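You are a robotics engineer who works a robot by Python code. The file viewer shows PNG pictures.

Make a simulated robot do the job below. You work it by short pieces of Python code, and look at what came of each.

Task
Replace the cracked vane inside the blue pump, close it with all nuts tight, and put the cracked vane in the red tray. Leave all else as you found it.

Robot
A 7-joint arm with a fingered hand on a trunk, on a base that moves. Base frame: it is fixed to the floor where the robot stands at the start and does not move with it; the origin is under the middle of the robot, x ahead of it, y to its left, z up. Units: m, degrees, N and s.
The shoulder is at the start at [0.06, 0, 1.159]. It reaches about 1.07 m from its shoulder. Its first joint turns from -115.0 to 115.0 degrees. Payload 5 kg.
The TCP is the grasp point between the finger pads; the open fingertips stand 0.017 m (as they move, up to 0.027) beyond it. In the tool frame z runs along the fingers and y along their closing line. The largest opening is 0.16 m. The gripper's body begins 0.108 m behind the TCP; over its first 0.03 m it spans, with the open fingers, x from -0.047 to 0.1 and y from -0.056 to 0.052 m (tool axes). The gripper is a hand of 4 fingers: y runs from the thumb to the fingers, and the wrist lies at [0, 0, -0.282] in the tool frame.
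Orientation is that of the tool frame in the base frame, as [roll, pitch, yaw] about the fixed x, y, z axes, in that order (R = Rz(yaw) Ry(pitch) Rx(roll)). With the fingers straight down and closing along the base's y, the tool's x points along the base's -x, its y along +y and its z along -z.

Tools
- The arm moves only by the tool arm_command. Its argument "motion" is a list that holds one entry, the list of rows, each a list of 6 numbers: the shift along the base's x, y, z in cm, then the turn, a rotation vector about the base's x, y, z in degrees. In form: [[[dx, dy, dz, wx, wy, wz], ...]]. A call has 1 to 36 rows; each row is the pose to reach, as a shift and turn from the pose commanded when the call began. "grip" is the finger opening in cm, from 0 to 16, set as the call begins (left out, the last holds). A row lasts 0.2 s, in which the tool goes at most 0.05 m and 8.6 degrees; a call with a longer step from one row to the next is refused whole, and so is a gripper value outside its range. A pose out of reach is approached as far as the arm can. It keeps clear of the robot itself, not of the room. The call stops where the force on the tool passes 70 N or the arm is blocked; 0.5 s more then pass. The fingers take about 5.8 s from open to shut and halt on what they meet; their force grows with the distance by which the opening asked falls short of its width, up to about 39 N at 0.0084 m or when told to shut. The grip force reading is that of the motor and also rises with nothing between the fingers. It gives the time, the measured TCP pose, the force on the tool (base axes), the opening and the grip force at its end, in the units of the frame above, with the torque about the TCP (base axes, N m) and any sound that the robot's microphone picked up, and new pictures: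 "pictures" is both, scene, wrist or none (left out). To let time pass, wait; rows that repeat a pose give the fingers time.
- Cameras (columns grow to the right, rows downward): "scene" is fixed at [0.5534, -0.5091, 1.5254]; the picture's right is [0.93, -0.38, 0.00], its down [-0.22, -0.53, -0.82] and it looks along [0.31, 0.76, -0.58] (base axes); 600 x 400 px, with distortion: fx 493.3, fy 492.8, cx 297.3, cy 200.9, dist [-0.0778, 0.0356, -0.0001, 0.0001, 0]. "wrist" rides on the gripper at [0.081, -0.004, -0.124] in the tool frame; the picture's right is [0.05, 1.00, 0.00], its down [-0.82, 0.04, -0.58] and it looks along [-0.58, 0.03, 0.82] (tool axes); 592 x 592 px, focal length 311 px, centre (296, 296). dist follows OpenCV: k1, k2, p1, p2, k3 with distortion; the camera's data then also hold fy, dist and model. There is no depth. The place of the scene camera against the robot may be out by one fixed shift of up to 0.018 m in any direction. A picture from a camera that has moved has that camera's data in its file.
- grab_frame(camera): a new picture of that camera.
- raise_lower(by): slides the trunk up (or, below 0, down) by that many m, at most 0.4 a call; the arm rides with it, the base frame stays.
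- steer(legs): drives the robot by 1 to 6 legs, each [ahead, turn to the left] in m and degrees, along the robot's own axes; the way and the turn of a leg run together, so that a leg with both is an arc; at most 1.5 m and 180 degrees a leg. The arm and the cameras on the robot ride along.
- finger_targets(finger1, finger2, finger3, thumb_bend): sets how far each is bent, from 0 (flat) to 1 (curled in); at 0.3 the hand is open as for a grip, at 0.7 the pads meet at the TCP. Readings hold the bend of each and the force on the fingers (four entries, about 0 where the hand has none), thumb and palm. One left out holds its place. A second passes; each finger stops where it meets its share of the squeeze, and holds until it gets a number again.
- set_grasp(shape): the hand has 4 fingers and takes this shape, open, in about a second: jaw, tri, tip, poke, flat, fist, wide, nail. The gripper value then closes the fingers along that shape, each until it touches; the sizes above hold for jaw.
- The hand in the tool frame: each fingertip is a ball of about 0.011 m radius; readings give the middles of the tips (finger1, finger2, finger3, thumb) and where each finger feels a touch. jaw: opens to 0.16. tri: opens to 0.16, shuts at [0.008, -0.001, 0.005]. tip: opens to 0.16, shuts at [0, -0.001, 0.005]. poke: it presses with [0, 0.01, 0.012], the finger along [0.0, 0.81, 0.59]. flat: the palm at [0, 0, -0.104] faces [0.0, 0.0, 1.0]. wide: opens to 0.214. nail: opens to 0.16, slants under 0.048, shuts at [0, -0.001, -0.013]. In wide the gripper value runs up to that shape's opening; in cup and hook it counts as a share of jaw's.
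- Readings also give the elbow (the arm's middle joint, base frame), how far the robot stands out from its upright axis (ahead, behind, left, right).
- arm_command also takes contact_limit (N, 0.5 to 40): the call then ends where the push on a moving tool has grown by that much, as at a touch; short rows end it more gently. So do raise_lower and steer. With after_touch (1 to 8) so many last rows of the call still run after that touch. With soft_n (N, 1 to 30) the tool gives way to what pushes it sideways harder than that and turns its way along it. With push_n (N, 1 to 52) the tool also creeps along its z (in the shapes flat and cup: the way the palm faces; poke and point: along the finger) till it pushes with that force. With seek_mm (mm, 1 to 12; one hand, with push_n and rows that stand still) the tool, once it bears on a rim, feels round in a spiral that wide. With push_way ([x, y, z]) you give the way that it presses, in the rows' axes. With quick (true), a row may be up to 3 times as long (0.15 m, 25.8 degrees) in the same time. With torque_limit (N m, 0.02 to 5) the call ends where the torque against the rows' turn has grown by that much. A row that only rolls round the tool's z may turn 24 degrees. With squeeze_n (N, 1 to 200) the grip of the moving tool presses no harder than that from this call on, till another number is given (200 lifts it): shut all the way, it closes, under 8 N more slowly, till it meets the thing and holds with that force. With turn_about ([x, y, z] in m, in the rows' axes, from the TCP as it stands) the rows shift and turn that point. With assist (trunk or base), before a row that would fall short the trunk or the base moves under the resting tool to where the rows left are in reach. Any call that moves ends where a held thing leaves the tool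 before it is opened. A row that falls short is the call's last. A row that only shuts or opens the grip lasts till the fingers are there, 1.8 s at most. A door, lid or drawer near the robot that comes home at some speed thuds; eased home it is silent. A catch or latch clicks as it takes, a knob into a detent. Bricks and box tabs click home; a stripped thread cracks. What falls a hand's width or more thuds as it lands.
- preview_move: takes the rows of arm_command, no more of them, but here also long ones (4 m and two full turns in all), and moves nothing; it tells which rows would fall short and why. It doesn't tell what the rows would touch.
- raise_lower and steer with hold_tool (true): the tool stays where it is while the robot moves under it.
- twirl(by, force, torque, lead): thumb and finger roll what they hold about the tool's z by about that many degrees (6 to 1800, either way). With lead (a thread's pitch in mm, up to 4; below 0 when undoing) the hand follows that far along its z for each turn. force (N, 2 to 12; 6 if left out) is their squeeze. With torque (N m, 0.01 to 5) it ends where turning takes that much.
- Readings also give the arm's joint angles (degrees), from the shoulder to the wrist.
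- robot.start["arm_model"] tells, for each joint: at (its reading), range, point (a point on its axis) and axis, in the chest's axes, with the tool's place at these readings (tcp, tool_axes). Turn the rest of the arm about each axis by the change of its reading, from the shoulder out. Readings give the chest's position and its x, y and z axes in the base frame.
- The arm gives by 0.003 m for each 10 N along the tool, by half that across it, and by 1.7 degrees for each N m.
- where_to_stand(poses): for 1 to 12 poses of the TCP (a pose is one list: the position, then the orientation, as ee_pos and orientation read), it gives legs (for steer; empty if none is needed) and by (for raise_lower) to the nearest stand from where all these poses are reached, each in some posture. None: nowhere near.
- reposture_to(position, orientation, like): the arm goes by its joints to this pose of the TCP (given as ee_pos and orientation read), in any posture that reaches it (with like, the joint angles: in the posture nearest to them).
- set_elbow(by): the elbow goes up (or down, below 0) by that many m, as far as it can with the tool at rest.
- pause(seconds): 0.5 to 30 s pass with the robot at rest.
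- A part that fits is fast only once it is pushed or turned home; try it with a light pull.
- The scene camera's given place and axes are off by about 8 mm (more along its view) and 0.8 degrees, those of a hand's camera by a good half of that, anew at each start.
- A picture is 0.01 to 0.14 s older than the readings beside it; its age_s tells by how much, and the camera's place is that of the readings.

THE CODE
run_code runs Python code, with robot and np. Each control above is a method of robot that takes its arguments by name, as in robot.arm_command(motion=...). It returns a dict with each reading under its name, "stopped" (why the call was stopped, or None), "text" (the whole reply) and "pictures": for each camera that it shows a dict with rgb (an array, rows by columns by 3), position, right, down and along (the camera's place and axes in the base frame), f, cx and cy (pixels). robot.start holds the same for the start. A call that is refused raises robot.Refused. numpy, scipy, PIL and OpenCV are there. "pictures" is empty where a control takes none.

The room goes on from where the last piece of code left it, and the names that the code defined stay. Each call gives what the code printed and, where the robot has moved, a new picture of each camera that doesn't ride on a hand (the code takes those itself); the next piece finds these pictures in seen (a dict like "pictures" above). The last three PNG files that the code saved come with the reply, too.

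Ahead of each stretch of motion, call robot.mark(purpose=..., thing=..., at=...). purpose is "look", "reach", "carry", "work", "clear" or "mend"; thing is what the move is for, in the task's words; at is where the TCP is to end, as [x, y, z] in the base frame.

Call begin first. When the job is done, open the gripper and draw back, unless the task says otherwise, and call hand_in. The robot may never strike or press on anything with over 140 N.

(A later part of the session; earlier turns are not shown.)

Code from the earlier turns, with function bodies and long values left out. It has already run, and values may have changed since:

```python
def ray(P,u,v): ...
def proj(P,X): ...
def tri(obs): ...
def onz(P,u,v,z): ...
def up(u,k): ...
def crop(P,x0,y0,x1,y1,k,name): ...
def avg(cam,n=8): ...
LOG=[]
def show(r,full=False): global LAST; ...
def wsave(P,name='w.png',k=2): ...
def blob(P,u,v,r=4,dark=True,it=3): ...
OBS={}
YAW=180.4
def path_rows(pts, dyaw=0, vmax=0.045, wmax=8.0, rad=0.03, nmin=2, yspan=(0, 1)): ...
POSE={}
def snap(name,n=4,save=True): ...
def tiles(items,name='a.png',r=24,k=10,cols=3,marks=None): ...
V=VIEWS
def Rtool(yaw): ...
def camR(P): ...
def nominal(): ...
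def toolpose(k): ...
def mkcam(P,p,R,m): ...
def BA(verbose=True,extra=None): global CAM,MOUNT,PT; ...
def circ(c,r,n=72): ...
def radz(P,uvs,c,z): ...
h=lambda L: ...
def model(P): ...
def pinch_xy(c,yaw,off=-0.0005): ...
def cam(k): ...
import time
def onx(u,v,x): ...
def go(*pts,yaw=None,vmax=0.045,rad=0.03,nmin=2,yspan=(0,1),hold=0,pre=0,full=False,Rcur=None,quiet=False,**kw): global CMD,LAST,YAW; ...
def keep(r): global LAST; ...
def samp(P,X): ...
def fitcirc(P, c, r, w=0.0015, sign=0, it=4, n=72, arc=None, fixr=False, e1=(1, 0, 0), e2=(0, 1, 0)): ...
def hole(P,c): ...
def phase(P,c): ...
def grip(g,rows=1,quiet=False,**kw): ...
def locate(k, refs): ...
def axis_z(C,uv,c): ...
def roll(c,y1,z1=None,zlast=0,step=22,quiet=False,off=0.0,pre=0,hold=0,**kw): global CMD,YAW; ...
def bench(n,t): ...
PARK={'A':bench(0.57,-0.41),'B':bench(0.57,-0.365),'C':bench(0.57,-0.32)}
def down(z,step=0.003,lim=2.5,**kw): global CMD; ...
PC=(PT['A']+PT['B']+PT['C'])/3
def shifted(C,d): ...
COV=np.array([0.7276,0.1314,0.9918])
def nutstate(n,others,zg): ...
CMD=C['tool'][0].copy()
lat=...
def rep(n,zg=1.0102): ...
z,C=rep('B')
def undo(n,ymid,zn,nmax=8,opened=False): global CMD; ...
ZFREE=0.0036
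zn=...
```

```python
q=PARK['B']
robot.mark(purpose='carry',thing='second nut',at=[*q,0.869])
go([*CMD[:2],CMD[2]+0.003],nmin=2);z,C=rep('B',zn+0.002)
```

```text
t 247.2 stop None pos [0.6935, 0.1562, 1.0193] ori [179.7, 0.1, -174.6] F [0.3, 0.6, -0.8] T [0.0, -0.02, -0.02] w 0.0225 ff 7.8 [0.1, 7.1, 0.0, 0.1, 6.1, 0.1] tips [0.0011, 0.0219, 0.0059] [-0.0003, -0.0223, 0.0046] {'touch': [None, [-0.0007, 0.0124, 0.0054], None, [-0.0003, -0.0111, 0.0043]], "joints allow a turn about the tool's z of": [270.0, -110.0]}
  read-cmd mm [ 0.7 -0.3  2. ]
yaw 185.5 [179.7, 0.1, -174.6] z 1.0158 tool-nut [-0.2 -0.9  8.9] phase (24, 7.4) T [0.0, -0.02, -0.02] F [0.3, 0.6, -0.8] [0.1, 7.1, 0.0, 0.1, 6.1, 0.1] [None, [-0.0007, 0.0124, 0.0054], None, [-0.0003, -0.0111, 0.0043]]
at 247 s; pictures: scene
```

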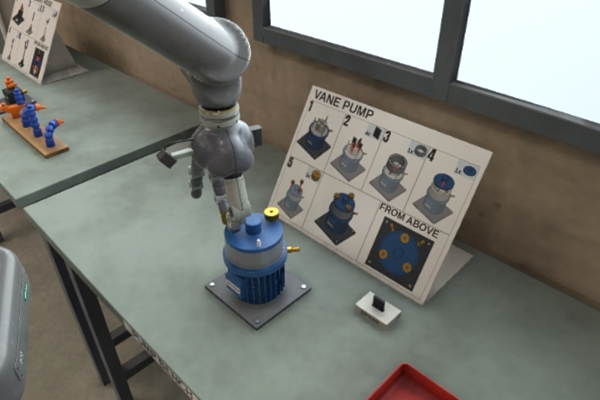

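```python
def parknut(n):
    q=PARK[n]
    go([*CMD[:2],1.032],vmax=0.008,quiet=True)
    go([*CMD[:2],1.06],[*(0.3*CMD[:2]+0.7*q),1.05],[*q,0.96],[*q,0.880],yaw=114,rad=0.06,quiet=True)
    r=down(0.864)
    assert r['stopped'] and r['gripper_width']>0.019
    robot.mark(purpose='clear',thing='nut',at=[*CMD[:2],0.95])
    grip(3.3,quiet=True);snap('p'+n,save=False)
parknut('B')
q=PT['C'][:2]
robot.mark(purpose='reach',thing='third nut',at=[*q,1.0128])
go([*CMD[:2],0.98],[*(0.7*CMD[:2]+0.3*q),1.065],[*q,1.065],[*q,1.03],yaw=162.5,rad=0.06,yspan=(0.25,0.95))
time.sleep(0.5);z,C=rep('C',1.01);wsave(V['tmp'])
```

```text
t 252.6 stop stopped in row 6: the force on the tool changed by as much as was asked; the commanded pose now lies on the row's line, as far along as the tool got pos [0.6693, -0.1018, 0.8681] ori [180.0, 0.0, 113.8] F [1.2, 0.1, 1.2] T [-0.04, 0.05, 0.02] w 0.0225 ff 8.6 [0.0, 6.5, 0.0, 0.0, 7.9, 0.0] tips [-0.0006, 0.0217, 0.006] [-0.0003, -0.0223, 0.0046] {'touch': [None, [-0.0005, 0.0128, 0.0061], None, [0.0, -0.0138, 0.0071]], "joints allow a turn about the tool's z of": [320.0, -170.0], 'stopped in row 6': "the force on the tool changed by as much as was asked; the commanded pose now lies on the row's line, as far along as the tool got"}
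t 257.0 stop None pos [0.7669, 0.1462, 1.0323] ori [179.9, 0.2, 162.3] F [-0.4, 0.4, -0.6] T [-0.03, 0.01, 0.01] w 0.0335 ff 0.1 [0.0, 0.0, 0.0, 0.0, 0.1, 0.0] tips [0.0006, 0.0264, 0.0061] [-0.0003, -0.0305, 0.0042] {"joints allow a turn about the tool's z of": [350.0, -120.0]}
  read-cmd mm [ 0.1 -2.5  2.3]
yaw 162.5 [179.9, 0.2, 162.3] z 1.0098 tool-nut [-1.1 -2.8 22.6] phase (24, 8.9) T [-0.03, 0.01, 0.01] F [-0.4, 0.4, -0.6] [0.0, 0.0, 0.0, 0.0, 0.1, 0.0] None
at 257 s; pictures: scene, w.png
```

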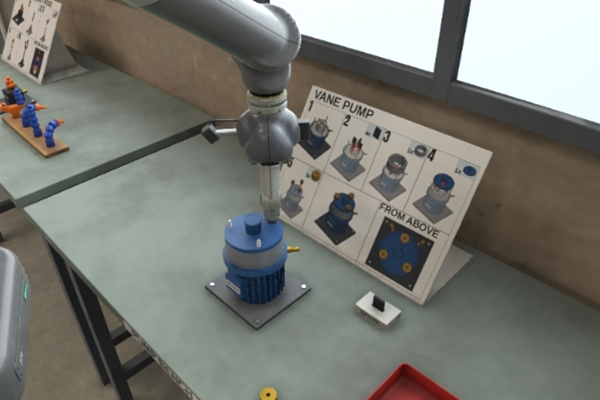

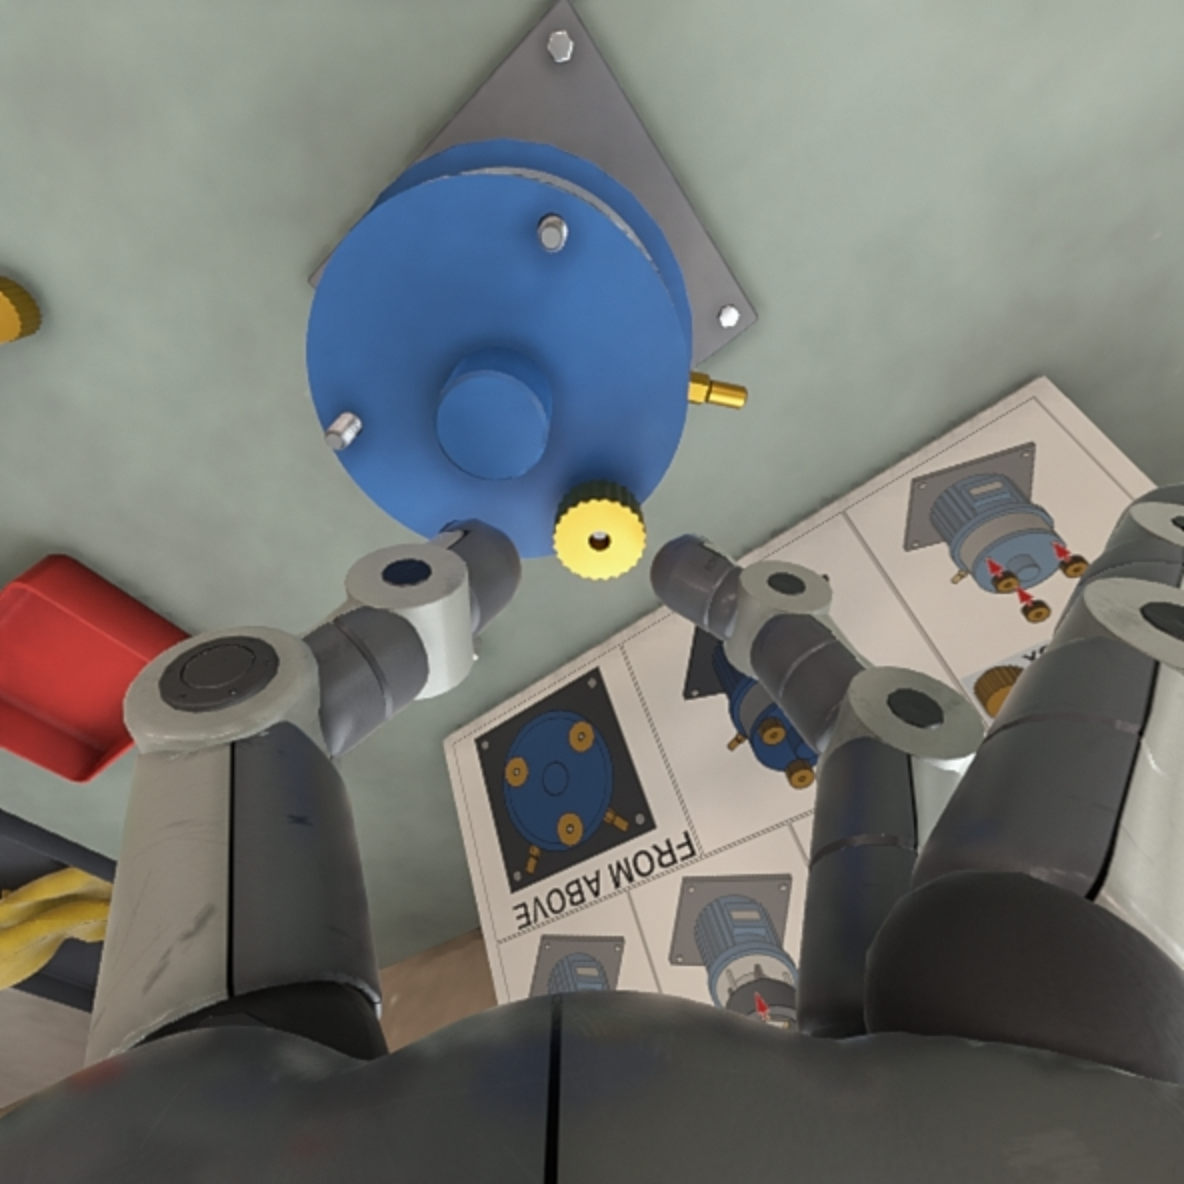

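```python
V['c1']=V['tmp'];POSE['c1']=POSE['tmp']
CMD=0.2*CMD+0.8*C['tool'][0]
go([*PT['C'][:2],1.022],[*PT['C'][:2],1.0128],vmax=0.006,rad=0.003,grip=3.1,quiet=True)
time.sleep(0.5);z,C=rep('C',1.01)
robot.mark(purpose='work',thing='third nut',at=[*PT['C'][:2],1.017])
if np.linalg.norm((C['tool'][0]-CMD)[:2])>0.001 or abs(C['tool'][0][2]-CMD[2])>0.001:
    CMD=0.15*CMD+0.85*C['tool'][0];go([*PT['C'][:2],1.0128],nmin=1,hold=7,grip=0,squeeze_n=30)
else: grip(0,squeeze_n=30,rows=8)
z,C=rep('C',1.01)
assert LAST['finger_force']>26
roll(PT['C'],172.5,step=2.5,quiet=True);z,C=rep('C')
wsave(V['tmp'])
```

```text
yaw 162.5 [179.9, 0.2, 162.3] z 1.01 tool-nut [0.4 2.4 3.4] phase (24, 8.4) T [-0.04, 0.0, 0.02] F [0.7, 0.1, 0.8] [0.0, 0.0, 0.0, 0.0, 0.4, 0.0] [None, None, None, [0.0072, -0.031, 0.0198]]
t 260.2 stop None pos [0.768, 0.1484, 1.0135] ori [179.9, 0.2, 162.3] F [0.5, -1.9, -0.3] T [-0.02, 0.0, -0.04] w 0.0198 ff 30.1 [0.0, 27.6, 0.0, 0.0, 30.6, 0.0] tips [-0.0006, 0.0208, 0.0063] [0.0007, -0.0223, 0.004] {'mean force': [0.01, -0.72, 1.2], 'touch': [None, [-0.0003, 0.0129, 0.0065], None, [-0.0003, -0.0141, 0.0049]], "joints allow a turn about the tool's z of": [350.0, -120.0]}
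  read-cmd mm [ 1.2 -0.3  0.7]
yaw 162.5 [179.9, 0.2, 162.3] z 1.0098 tool-nut [-0.5  0.3  3.2] phase (24, 9.3) T [-0.02, 0.0, -0.04] F [0.5, -1.9, -0.3] [0.0, 27.6, 0.0, 0.0, 30.6, 0.0] [None, [-0.0003, 0.0129, 0.0065], None, [-0.0003, -0.0141, 0.0049]]
yaw 172.5 [179.8, 0.0, 172.3] z 1.0099 tool-nut [-0.5 -0.   3.2] phase (24, 3.2) T [0.0, 0.03, -0.12] F [-2.2, 2.4, 0.1] [0.0, 30.0, 0.1, 0.0, 30.9, 0.0] [None, [0.0, 0.0134, 0.0058], None, [-0.0011, -0.0133, 0.0039]]
at 261 s; pictures: scene, w.png
```

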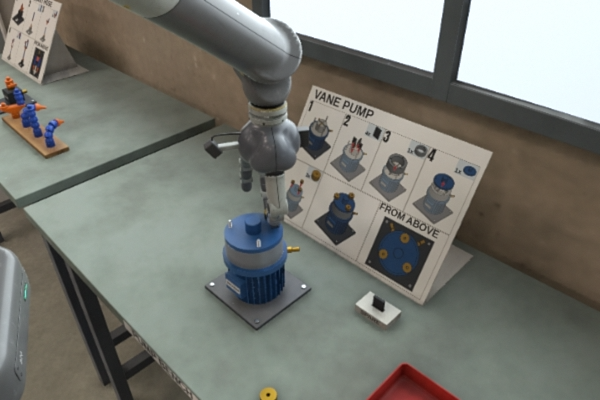

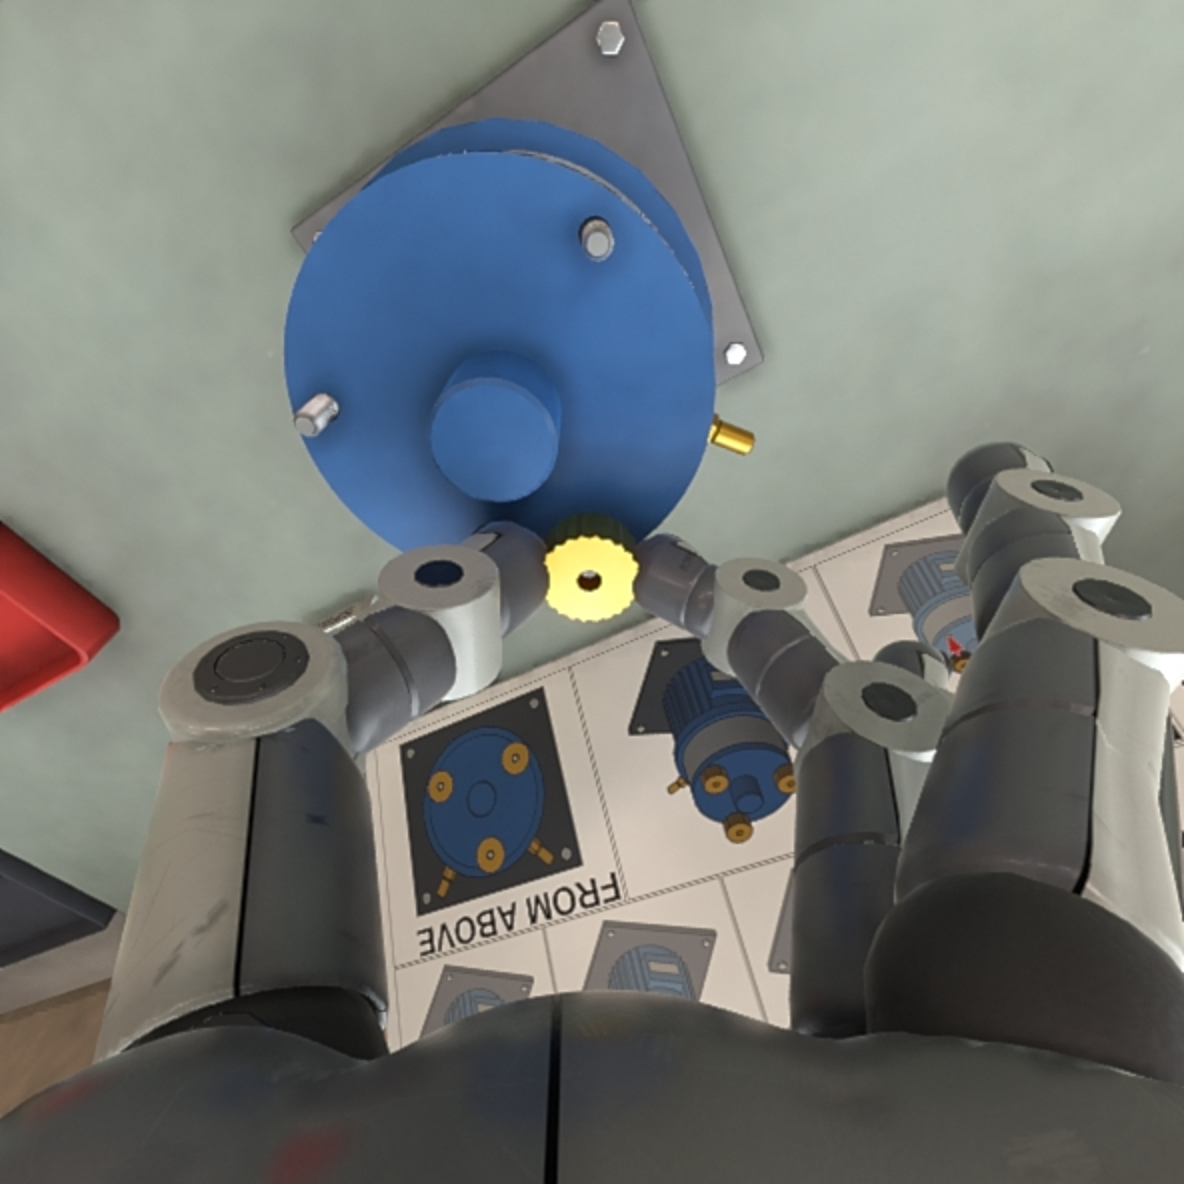

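```python
V['c2']=V['tmp'];POSE['c2']=POSE['tmp']
roll(PT['C'],245.5,step=10,z1=CMD[2]+0.0002,quiet=True,torque_limit=0.4);z,C=rep('C')
V['c3']=V['tmp'];POSE['c3']=POSE['tmp']
assert not LAST['stopped']
ZFREE=1
zn,free=undo('C',204.5,z,14)
assert not LAST['stopped'] and LAST['gripper_width']>0.019
ZFREE=0
zn,free=undo('C',204.5,zn,4);print(free)
wsave(V['tmp'])
```

```text
yaw 245.5 [179.9, 0.1, -114.3] z 1.0103 tool-nut [ 0.  -0.6  3.2] phase (24, 2.6) T [0.04, 0.1, -0.02] F [0.1, 2.1, -0.2] [0.0, 30.0, 0.0, 0.0, 27.8, 0.1] [None, [-0.0001, 0.0126, 0.0057], None, [0.0008, -0.0121, 0.0026]]
0 268.5 0.0237 rise 0.51 lat 0.18 10.9 e [ 0.4  1.2 -0.4] [ 0.3  0.7 -1.3] [0.4, 5.3, 1.0] [0.0, 7.7, 0.0, 0.0, 5.5, 0.0] 3.4
1 273.9 0.0242 rise 0.52 lat -0.07 1.0 e [ 1.3 -0.2 -1.1] [ 1.1 -1.1 -0.9] [-0.8, 2.7, 0.5] [0.0, 7.0, 0.0, 0.1, 5.2, 0.0] 0.2
2 278.9 0.0243 rise 1.23 lat -0.44 5.6 e [ 0.6 -0.5 -0.1] [ 0.5 -1.5  0.3] [1.5, 4.8, 0.0] [0.0, 6.1, 0.0, 0.1, 5.1, 0.0] 0.1
3 288.4 0.0266 rise 1.97 lat -0.49 2.1 e [ 19.3 -10.5   0.5] [-1.2 -1.4  0.3] [-1.2, 3.3, 0.9] [0.1, 6.7, 0.0, 0.0, 4.0, 0.0] 48.6
4 292.9 0.0226 rise 1.6 lat -0.1 8.0 e [-6.4  4.4  0. ] [-4.4 -4.1 -0.6] [1.0, -11.6, 0.7] [0.0, 5.2, 0.1, 0.0, 11.0, 0.1] 0.9
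5 298.1 0.0221 rise 2.05 lat -0.3 14.3 e [-3.9  2.4 -0.5] [-2.8 -3.7 -0.2] [0.6, -4.7, 0.1] [0.0, 6.2, 0.1, 0.0, 8.5, 0.0] 0.2
6 307.5 0.026 rise 2.4 lat -0.32 3.1 e [18.8 -8.9  0.6] [-2.7 -1.2 -0.7] [-3.5, 0.9, 2.3] [0.0, 7.6, 0.0, 0.1, 4.7, 0.0] 50.4
7 313.0 0.0206 rise 2.47 lat 0.19 11.0 e [-7.   3.6 -0.8] [-7.2 -3.  -0.5] [3.1, -10.9, -0.1] [0.0, 3.0, 0.0, 0.1, 10.7, 0.0] 0.4
8 319.0 0.0205 rise 2.29 lat 0.18 2.0 e [-5.4  2.7 -0.7] [-4.6 -3.3 -1. ] [1.6, -9.5, 0.7] [0.0, 3.9, 0.0, 0.0, 10.2, 0.0] 0.6
9 324.4 0.0224 rise 3.05 lat -0.04 10.0 e [-4.6  2.2 -0.9] [-3.4 -3.1 -1. ] [2.7, -5.2, 0.6] [0.0, 4.9, 0.1, 0.0, 9.4, 0.0] 0.9
10 330.0 0.0219 rise 3.66 lat -0.25 3.2 e [-3.   1.4  0.6] [-1.9 -2.1 -0.3] [1.2, -4.1, 0.2] [0.0, 5.5, 0.0, 0.1, 8.8, 0.1] 0.1
11 335.1 0.0232 rise 3.49 lat -0.32 11.3 e [-1.8  1.2 -0.8] [-1.  -1.5 -0.6] [0.7, -3.8, -0.1] [0.0, 5.2, 0.0, 0.1, 7.2, 0.0] 0.1
12 339.9 0.0225 rise 3.99 lat -0.42 1.8 e [-1.4 -0.1 -0.4] [-1.3 -1.9  0.1] [3.0, -1.8, 0.2] [0.0, 5.4, 0.0, 0.0, 8.7, 0.0] 0.1
13 344.4 0.0232 rise 3.87 lat -0.09 7.9 e [-0.8  1.  -1.4] [-0.9 -1.2 -1.1] [1.0, -0.6, -0.4] [0.0, 5.4, 0.0, 0.1, 6.9, 0.0] 0.1
0 349.6 0.0223 rise 4.09 lat -0.32 0.9 e [-0.8  0.5 -0.9] [-0.8 -1.7 -1.7] [3.0, 1.8, -2.8] [0.0, 5.4, 0.1, 0.0, 6.7, 0.1] 0.0
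1 355.4 0.0241 rise 5.36 lat -0.27 11.8 e [-0.4 -0.2 -1. ] [-0.5 -2.1 -0. ] [0.4, 0.4, 0.0] [0.1, 6.6, 0.0, 0.0, 6.5, 0.0] 0.1
True
at 355 s; pictures: scene, w.png
```

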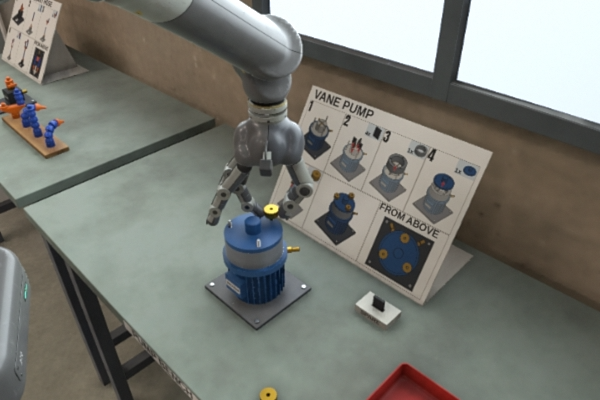

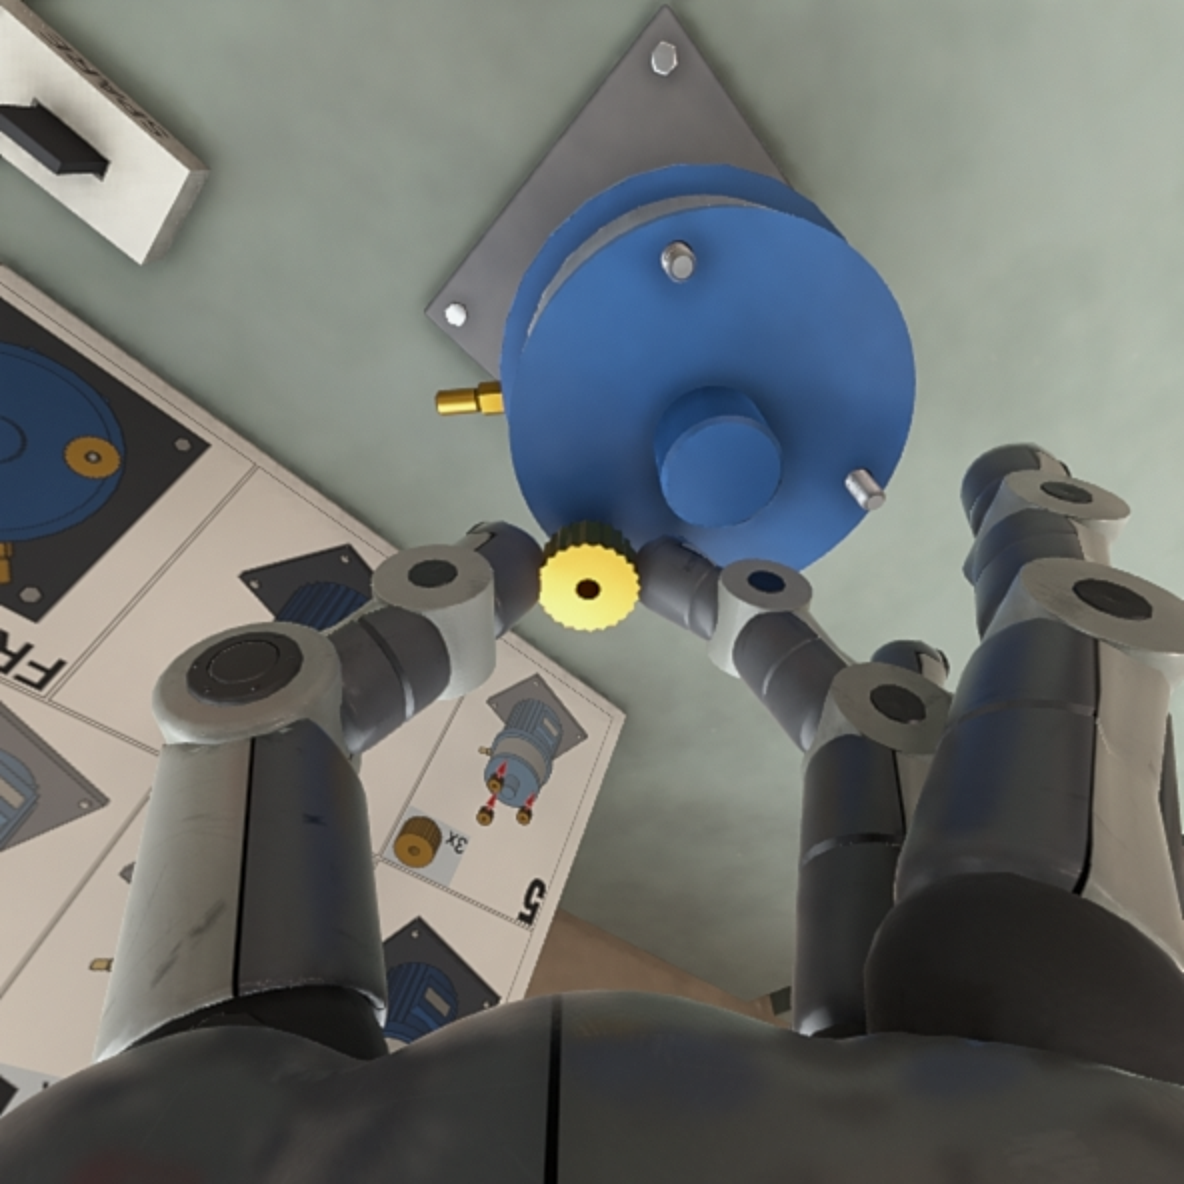

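```python
V['c4']=V['tmp'];POSE['c4']=POSE['tmp']
for l in LOG:
    if 276<l['t']<290 or 297<l['t']<309: print(l['t'],l['stopped'],l['ee_pos'],l['orientation'],l['gripper_width'],l['wrist_force'],l['wrist_torque'],l['finger forces'],l.get('touch'),l['fingertips'],l['joint angles'],l['chest position'])
```

```text
276.2 None [0.7673, 0.1475, 1.013] [179.7, 0.0, 162.2] 0.0328 [0.0, 0.5, 0.8] [0.03, 0.0, 0.0] [0.0, 0.1, 0.1, 0.0, 0.0, 0.0] None [[0.0294, 0.1229, -0.0132], [0.0004, 0.026, 0.0057], [-0.0304, 0.118, -0.0094], [0.0, -0.0279, 0.0042]] [-3.0, 23.9, 15.4, 103.7, -24.4, 62.2, -67.0] [0.1993, 0.0009, 1.1602]
277.7 None [0.7676, 0.1489, 1.0124] [179.7, 0.1, 162.7] 0.024 [1.0, 2.8, -0.5] [0.03, 0.04, 0.02] [0.0, 6.7, 0.0, 0.0, 3.9, 0.1] [None, [-0.0001, 0.0135, 0.0063], None, [0.0013, -0.0114, 0.0025]] [[0.0297, 0.1038, 0.0005], [0.0003, 0.0225, 0.0058], [-0.0296, 0.1064, 0.0], [0.001, -0.0219, 0.0034]] [-3.0, 24.0, 15.6, 103.7, -24.4, 62.2, -67.3] [0.1994, 0.0012, 1.1603]
278.9 None [0.7664, 0.1496, 1.0138] [179.9, 0.0, -114.4] 0.0243 [1.5, 4.8, 0.0] [0.04, -0.01, -0.03] [0.0, 6.1, 0.0, 0.1, 5.1, 0.0] [None, [-0.0003, 0.0127, 0.0062], None, [0.0, -0.0122, 0.0028]] [[0.0302, 0.0949, 0.0043], [0.0, 0.0213, 0.0063], [-0.0295, 0.1035, 0.0023], [0.001, -0.0219, 0.0034]] [9.4, 26.4, 31.3, 103.5, -33.7, 64.0, -143.7] [0.1994, 0.0013, 1.1603]
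281.8 None [0.7862, 0.1382, 1.0131] [179.7, 2.6, 164.4] 0.0334 [39.3, -14.0, -2.8] [-0.23, -0.81, 1.46] [0.1, 0.1, 0.1, 0.0, 48.6, 0.0] [None, None, None, [0.0071, -0.035, 0.0188]] [[0.0303, 0.1241, -0.0148], [0.0004, 0.0258, 0.0063], [-0.0299, 0.1228, -0.0125], [0.0009, -0.0305, 0.0054]] [-2.9, 24.0, 15.3, 103.3, -25.8, 60.2, -67.6] [0.2034, -0.0002, 1.1589]
286.9 None [0.786, 0.1381, 1.0135] [179.9, 2.6, 164.8] 0.0263 [38.4, -16.5, -3.6] [-0.25, -0.79, 1.42] [0.0, 0.3, 0.0, 0.1, 49.0, 0.1] [None, [0.0095, 0.0103, 0.0031], None, [0.0068, -0.0338, 0.0192]] [[0.0302, 0.0938, 0.0053], [-0.0004, 0.0145, 0.0028], [-0.0302, 0.1061, 0.0002], [-0.0004, -0.0296, 0.0045]] [-2.9, 23.9, 15.2, 103.4, -25.9, 60.0, -67.8] [0.2031, -0.0005, 1.1589]
288.4 None [0.7655, 0.1499, 1.0133] [179.8, 0.2, -114.7] 0.0266 [-1.2, 3.3, 0.9] [0.01, 0.01, -0.03] [0.1, 6.7, 0.0, 0.0, 4.0, 0.0] [None, [0.0011, 0.0124, 0.0051], None, [-0.0006, -0.0132, 0.0037]] [[0.0302, 0.0938, 0.0053], [-0.0003, 0.0197, 0.0051], [-0.0302, 0.1061, 0.0002], [0.0004, -0.0242, 0.0036]] [9.5, 26.3, 31.5, 103.6, -33.6, 64.0, -143.5] [0.1984, 0.0014, 1.1581]
298.1 None [0.7636, 0.147, 1.0135] [179.8, 0.0, -114.4] 0.0221 [0.6, -4.7, 0.1] [-0.04, -0.01, -0.03] [0.0, 6.2, 0.1, 0.0, 8.5, 0.0] [None, [-0.002, 0.0108, 0.0059], None, [-0.0016, -0.0147, 0.0042]] [[0.0297, 0.098, 0.0039], [0.0001, 0.0195, 0.0072], [-0.03, 0.0953, 0.0046], [-0.0004, -0.0237, 0.0041]] [9.7, 26.3, 31.8, 103.8, -34.0, 64.2, -143.6] [0.2008, 0.0018, 1.1587]
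301.0 None [0.7866, 0.1397, 1.0129] [179.6, 2.8, 164.7] 0.0299 [45.7, -17.0, -2.9] [-0.2, -0.89, 1.62] [0.1, 0.0, 0.0, 0.0, 50.4, 0.0] [None, None, None, [0.0076, -0.0342, 0.0175]] [[0.0304, 0.1178, -0.0093], [0.0006, 0.0168, 0.0029], [-0.0294, 0.1182, -0.0082], [-0.0002, -0.03, 0.0032]] [-2.3, 23.7, 15.9, 103.7, -25.8, 59.7, -67.7] [0.204, -0.0006, 1.1594]
306.1 None [0.7847, 0.1398, 1.0141] [179.8, 3.1, 165.3] 0.0261 [45.1, -16.5, -2.1] [-0.32, -0.87, 1.7] [0.1, 1.1, 0.0, 0.0, 50.0, 0.1] [None, [0.0076, 0.0091, 0.0021], None, [0.0073, -0.0349, 0.0195]] [[0.0311, 0.0943, 0.0046], [0.0001, 0.0129, 0.0027], [-0.0299, 0.094, 0.0052], [-0.0002, -0.0313, 0.0051]] [-2.5, 23.6, 15.8, 103.8, -26.1, 59.5, -67.7] [0.2038, -0.0008, 1.1594]
307.5 None [0.7647, 0.1509, 1.0127] [179.9, -0.2, -114.4] 0.026 [-3.5, 0.9, 2.3] [0.01, 0.04, -0.03] [0.0, 7.6, 0.0, 0.1, 4.7, 0.0] [None, [0.0, 0.011, 0.0044], None, [-0.0017, -0.0151, 0.0029]] [[0.0311, 0.0943, 0.0046], [0.0006, 0.0187, 0.0053], [-0.0299, 0.094, 0.0052], [0.0002, -0.0247, 0.0032]] [9.6, 26.4, 31.8, 103.7, -34.2, 64.2, -143.2] [0.1995, 0.0005, 1.1584]
at 355 s; pictures: none, as the robot has not moved
```

```python
q=PARK['C']
robot.mark(purpose='carry',thing='third nut',at=[*q,0.869])
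go([*CMD[:2],CMD[2]+0.003],nmin=2,quiet=True);z,C=rep('C',zn+0.003)
assert z-zn>0.0015
parknut('C')
robot.mark(purpose='reach',thing='pump cover',at=[*PC[:2],1.0135])
go([*CMD[:2],0.98],[*(0.7*CMD[:2]+0.3*PC[:2]),1.065],[*PC[:2],1.065],[*PC[:2],1.045],yaw=114,rad=0.06,grip=4.0)
time.sleep(0.5);snap('k1')
Sx=avg('scene');V['Scov']=Sx
print([blob(Sx,*OBS['S'][n],4,False) for n in ('s1','s2','s3')],[OBS['S'][n] for n in ('s1','s2','s3')])
```

```text
yaw 245.5 [179.8, 0.0, -114.6] z 1.0182 tool-nut [-0.1 -1.9  9.7] phase (23, 5.1) T [0.01, 0.0, 0.02] F [0.2, -0.4, -0.7] [0.0, 6.3, 0.0, 0.1, 6.2, 0.1] [None, [0.0016, 0.0135, 0.0059], None, [-0.002, -0.0126, 0.0039]]
t 363.7 stop stopped in row 6: the force on the tool changed by as much as was asked; the commanded pose now lies on the row's line, as far along as the tool got pos [0.6515, -0.0592, 0.868] ori [-179.8, 0.2, 114.1] F [1.2, 0.1, 0.7] T [0.06, -0.02, -0.02] w 0.023 ff 7.7 [0.0, 7.9, 0.0, 0.0, 6.6, 0.0] tips [-0.0001, 0.0211, 0.0059] [0.0001, -0.0233, 0.003] {'touch': [None, [0.0015, 0.014, 0.0079], None, [-0.002, -0.013, 0.0043]], "joints allow a turn about the tool's z of": [310.0, -180.0], 'stopped in row 6': "the force on the tool changed by as much as was asked; the commanded pose now lies on the row's line, as far along as the tool got"}
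t 367.6 stop None pos [0.7257, 0.1322, 1.044] ori [179.9, 0.1, 114.0] F [0.0, 0.3, 0.4] T [-0.01, 0.0, 0.01] w 0.0412 ff 0.0 [0.0, 0.0, 0.0, 0.1, 0.1, 0.0] tips [-0.0003, 0.031, 0.0065] [-0.0004, -0.0326, 0.0038] {"joints allow a turn about the tool's z of": [200.0, -180.0]}
  read-cmd mm [-2.   0.9 -1. ]
[(np.float64(257.18), np.float64(320.71)), (np.float64(303.29), np.float64(285.77)), (np.float64(211.68), np.float64(283.51))] [(np.float64(257.08), np.float64(320.64)), (np.float64(303.3), np.float64(285.77)), (np.float64(211.65), np.float64(283.54))]
at 368 s; pictures: scene, w.png
```

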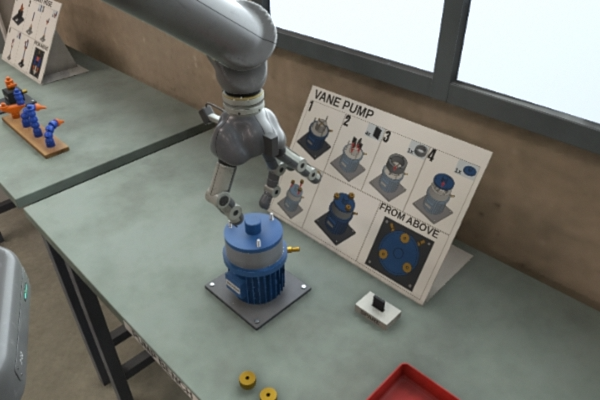

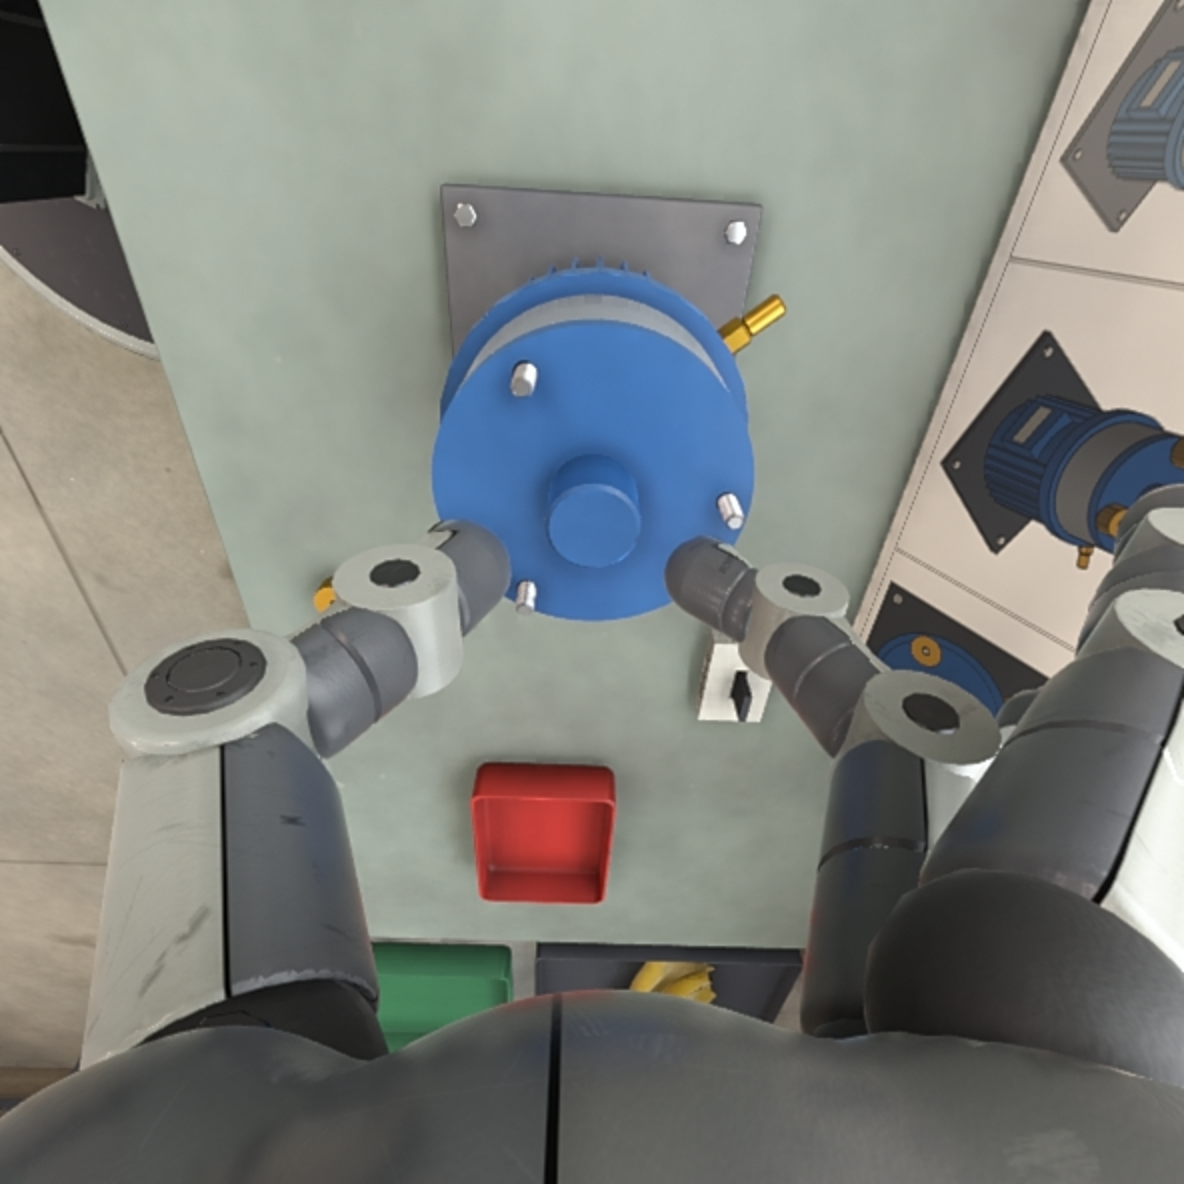

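```python
def covcam(k):
    C=cam(k);c,_,_=fitcirc(C,COV,0.0508,0.0025,n=180,fixr=True,it=5);return shifted(C,COV-c)
C=covcam('k1');print(C['tool'][0]-CMD)
CMD=0.5*CMD+0.5*C['tool'][0]
go([*PC[:2],1.030],[*PC[:2],1.0142],yaw=84,yspan=(0,0.55),vmax=0.008,rad=0.003,grip=3.5)
time.sleep(0.5);snap('k2');C=covcam('k2');print(C['tool'][0]-CMD)
assert max(LAST['finger forces'])<5
CMD=0.15*CMD+0.85*C['tool'][0]
go([*PC[:2],1.0140],nmin=1,hold=7,grip=0,squeeze_n=15)
time.sleep(0.5);snap('k3');C=covcam('k3');print(C['tool'][0]-CMD)
```

```text
[-0.0016 -0.0003 -0.0013]
t 369.5 stop None pos [0.7277, 0.1313, 1.0161] ori [-179.9, 0.0, 84.1] F [0.5, 0.2, 0.0] T [0.0, 0.05, -0.01] w 0.0354 ff 0.1 [0.0, 0.0, 0.0, 0.1, 0.0, 0.0] tips [0.0002, 0.0272, 0.0057] [-0.0002, -0.0303, 0.0047] {"joints allow a turn about the tool's z of": [280.0, -210.0]}
  read-cmd mm [-0.   0.   1.9]
[ 0.0003 -0.001   0.0018]
t 371.4 stop None pos [0.7266, 0.1324, 1.0123] ori [-179.9, 0.0, 84.1] F [-0.1, 0.5, -0.1] T [-0.01, -0.01, 0.01] w 0.0231 ff 15.0 [0.0, 13.6, 0.0, 0.1, 14.5, 0.0] tips [-0.0003, 0.0221, 0.0064] [-0.0003, -0.0236, 0.0043] {'mean force': [-0.34, -0.06, 0.13], 'touch': [None, [0.0002, 0.0139, 0.0054], None, [0.0, -0.0145, 0.0036]], "joints allow a turn about the tool's z of": [280.0, -210.0]}
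  read-cmd mm [-1.1  1.1 -1.7]
[-0.0006 -0.0008 -0.0015]
at 371 s; pictures: scene, w.png
```

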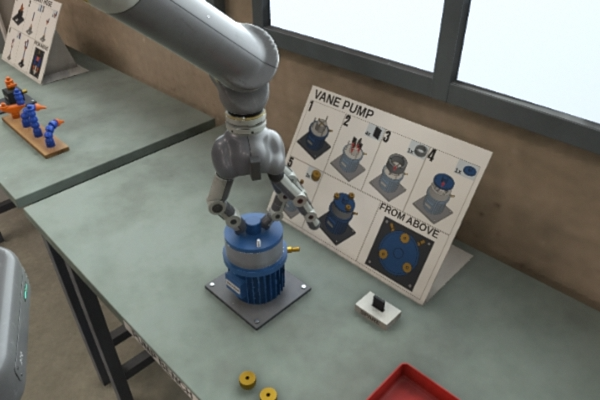

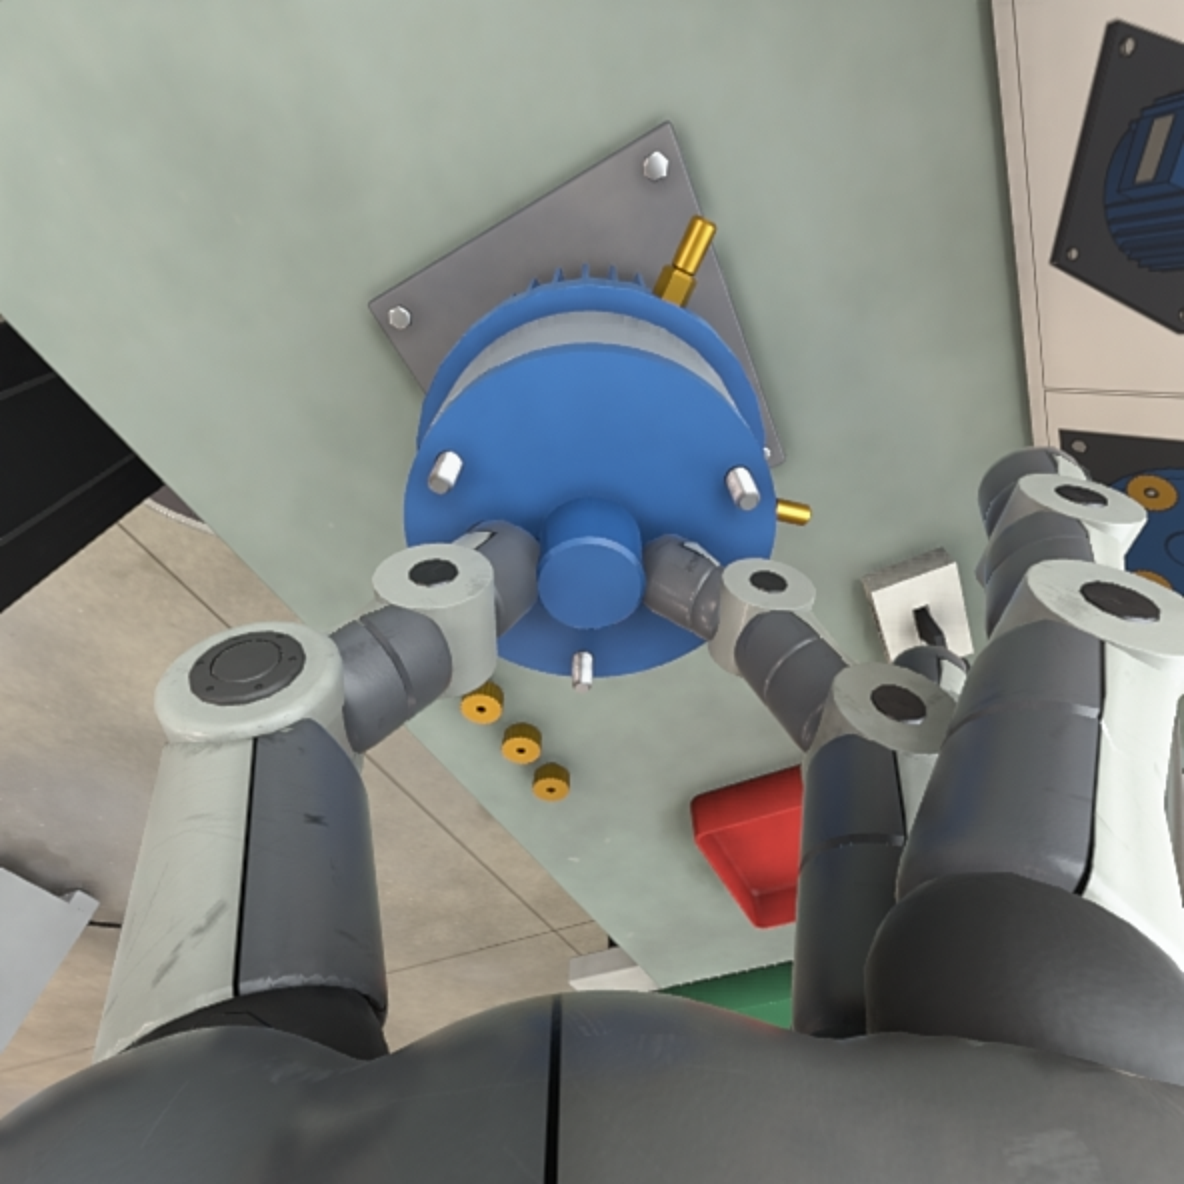

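```python
PARK['cov']=bench(0.66,0.03);q=PARK['cov']
robot.mark(purpose='carry',thing='pump cover',at=[*q,0.876])
CMD[2]=1.0126
go([*CMD[:2],1.036],vmax=0.005,contact_limit=10)
time.sleep(0.5);snap('k4')
```

```text
t 373.3 stop None pos [0.7271, 0.1334, 1.0364] ori [-179.9, 0.0, 84.1] F [0.2, 0.7, -3.0] T [0.02, 0.02, -0.01] w 0.0225 ff 15.1 [0.1, 13.5, 0.0, 0.0, 13.9, 0.0] tips [-0.0003, 0.0221, 0.0064] [-0.0003, -0.0236, 0.0043] {'touch': [None, [0.0004, 0.0148, 0.0055], None, [-0.0018, -0.0141, 0.0055]], "joints allow a turn about the tool's z of": [170.0, -210.0]}
  read-cmd mm [-0.6  2.1  0.4]
at 373 s; pictures: scene, w.png
```

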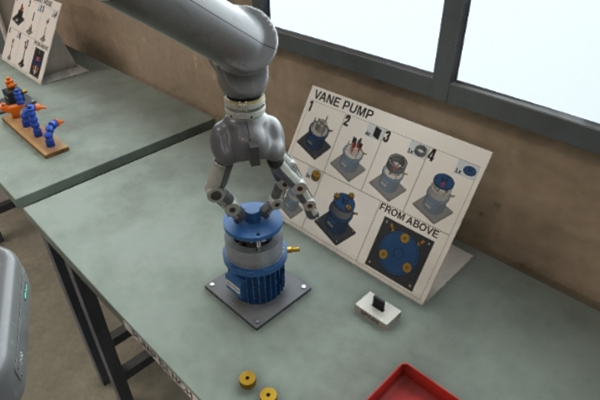

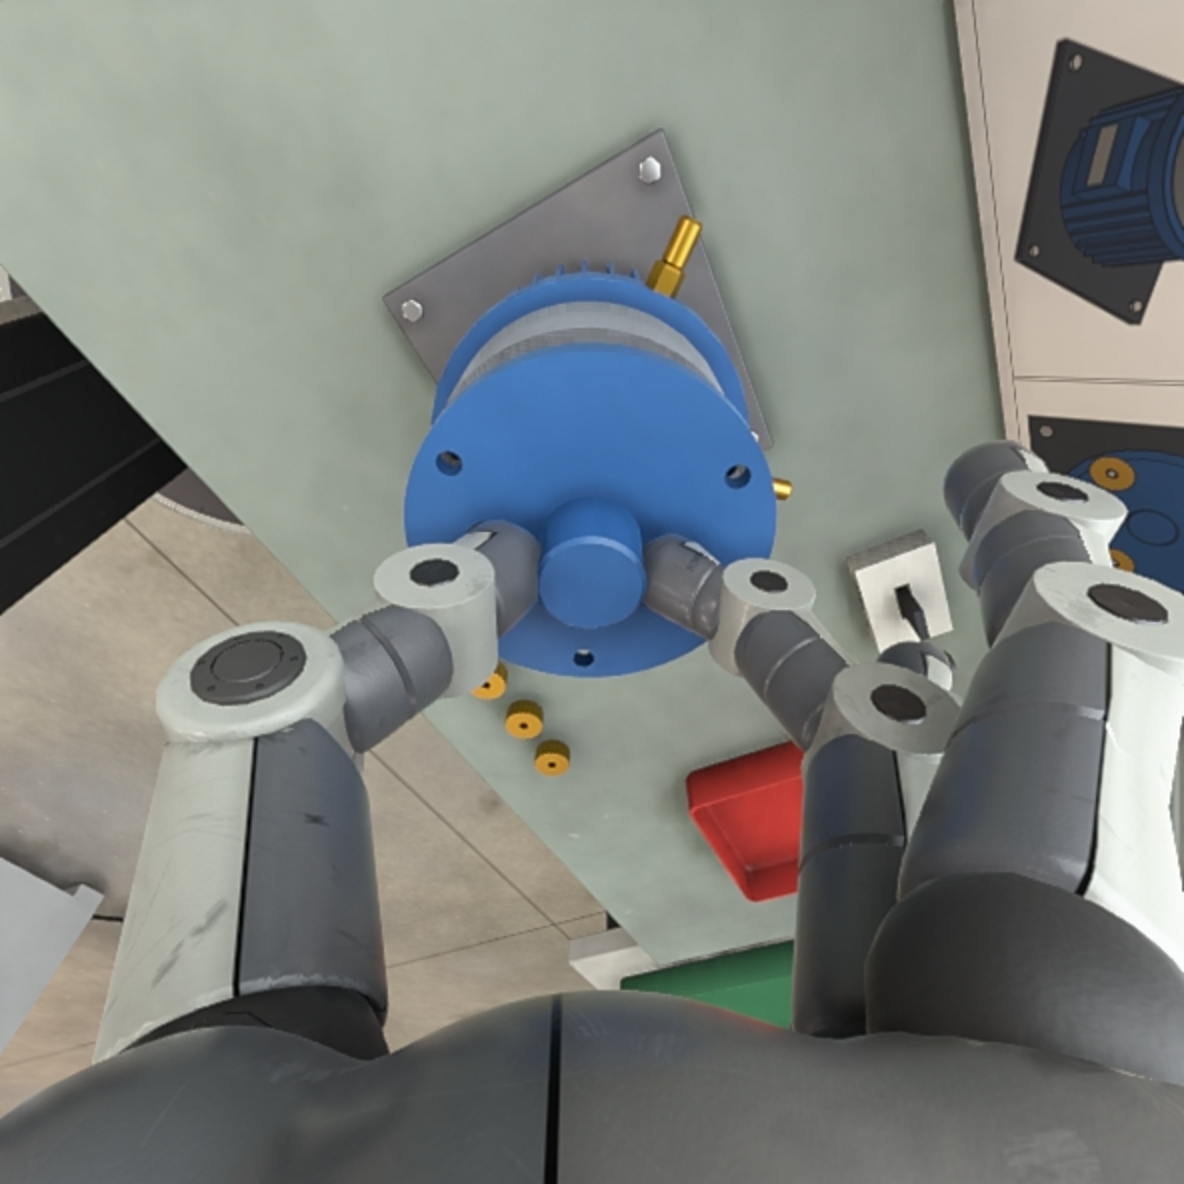

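```python
go([*CMD[:2],1.052],[*q,1.045],[*q,0.888],rad=0.06,vmax=0.04,quiet=True)
r=down(0.868,lim=3)
assert r['stopped'] and r['gripper_width']>0.019
snap('k5',save=False);CMDcov=CMD.copy()
robot.mark(purpose='clear',thing='pump cover',at=[*q,0.95])
grip(3.6,quiet=True);snap('k6',save=False)
Sx=avg('scene',12);V['Sopen']=Sx;crop(Sx,210,195,300,285,12,'a.png')
```

```text
t 377.9 stop stopped in row 6: the force on the tool changed by as much as was asked; the commanded pose now lies on the row's line, as far along as the tool got pos [0.5897, 0.2974, 0.8765] ori [-179.9, 0.0, 84.1] F [0.0, -0.5, -1.3] T [0.02, -0.06, 0.01] w 0.0225 ff 14.8 [0.1, 13.7, 0.0, 0.0, 13.9, 0.1] tips [-0.0003, 0.0221, 0.0064] [-0.0003, -0.0236, 0.0043] {'touch': [None, [-0.0006, 0.0144, 0.0059], None, [0.0003, -0.0134, 0.0041]], "joints allow a turn about the tool's z of": [230.0, -250.0], 'stopped in row 6': "the force on the tool changed by as much as was asked; the commanded pose now lies on the row's line, as far along as the tool got"}
at 379 s; pictures: scene, a.png
```

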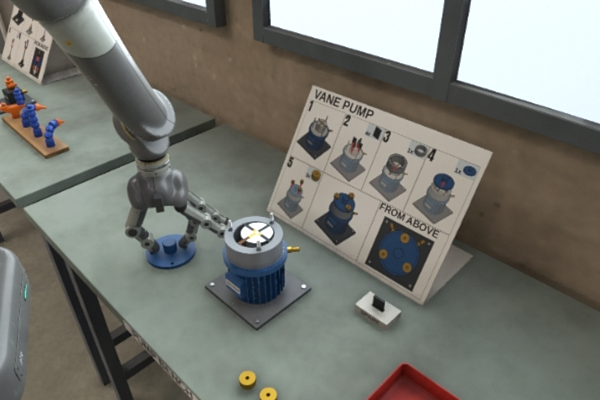

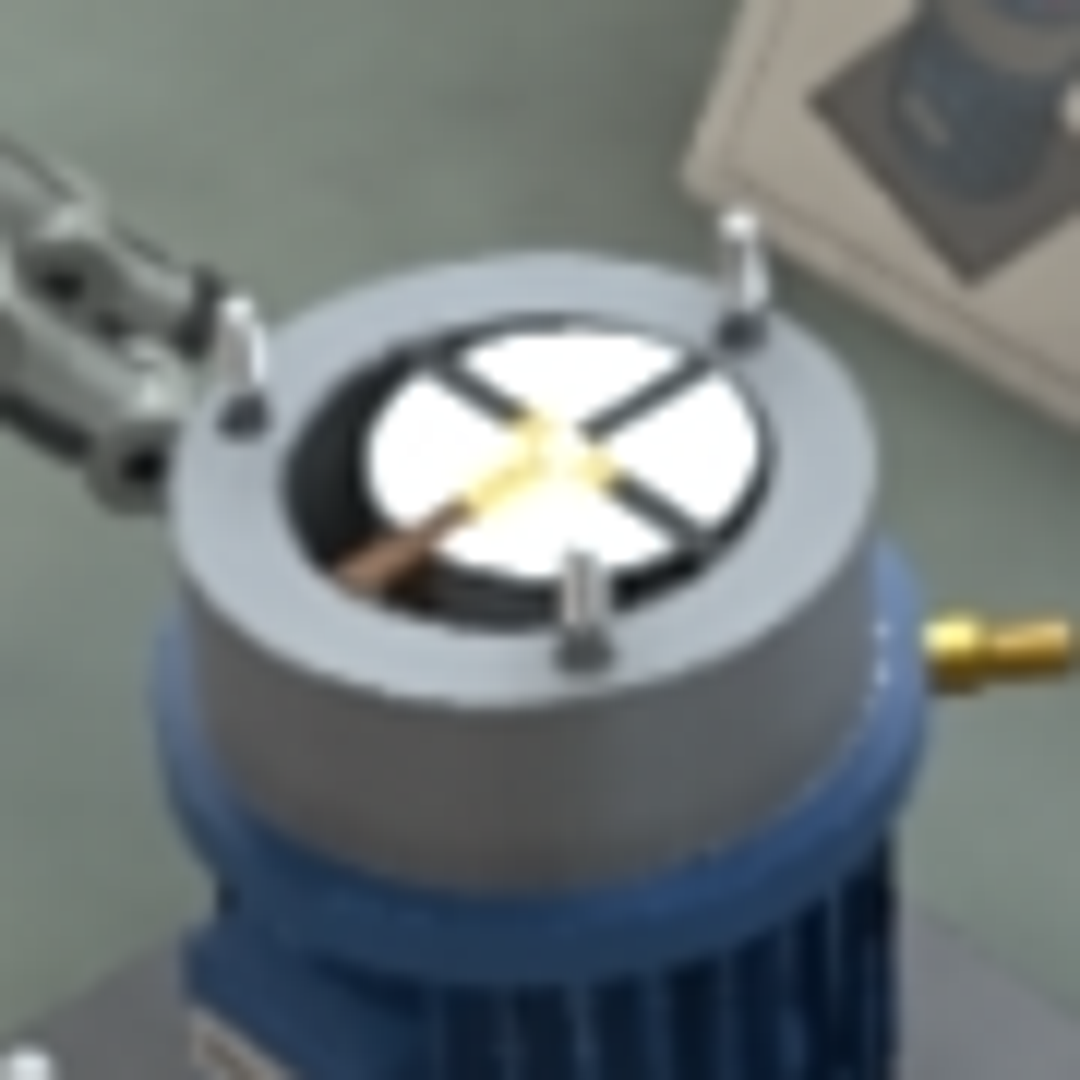

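```python
robot.mark(purpose='reach',thing='pump ring',at=[*PC[:2],0.982])
go([*CMD[:2],1.0],[*(0.6*CMD[:2]+0.4*PC[:2]),1.06],[*PC[:2],1.055],yaw=204,rad=0.06,yspan=(0.2,1),quiet=True)
show(robot.set_grasp(shape='jaw'))
time.sleep(0.5);snap('r1',6)
C=cam('r1');tiles([(C,*proj(C,[*PC[:2],0.986])[0])],r=85,k=7,cols=1)
```

```text
t 385.7 stop None pos [0.7259, 0.131, 1.0554] ori [179.7, 0.2, -156.0] F [0.5, -0.1, -0.6] T [-0.02, 0.0, -0.03] w 0.1593 ff 0.1 [0.0, 0.0, 0.0, 0.1, 0.1, 0.1] tips [0.0003, 0.0869, 0.0072] [-0.0003, -0.0895, 0.0067] {}
at 386 s; pictures: scene, w.png, a.png
```

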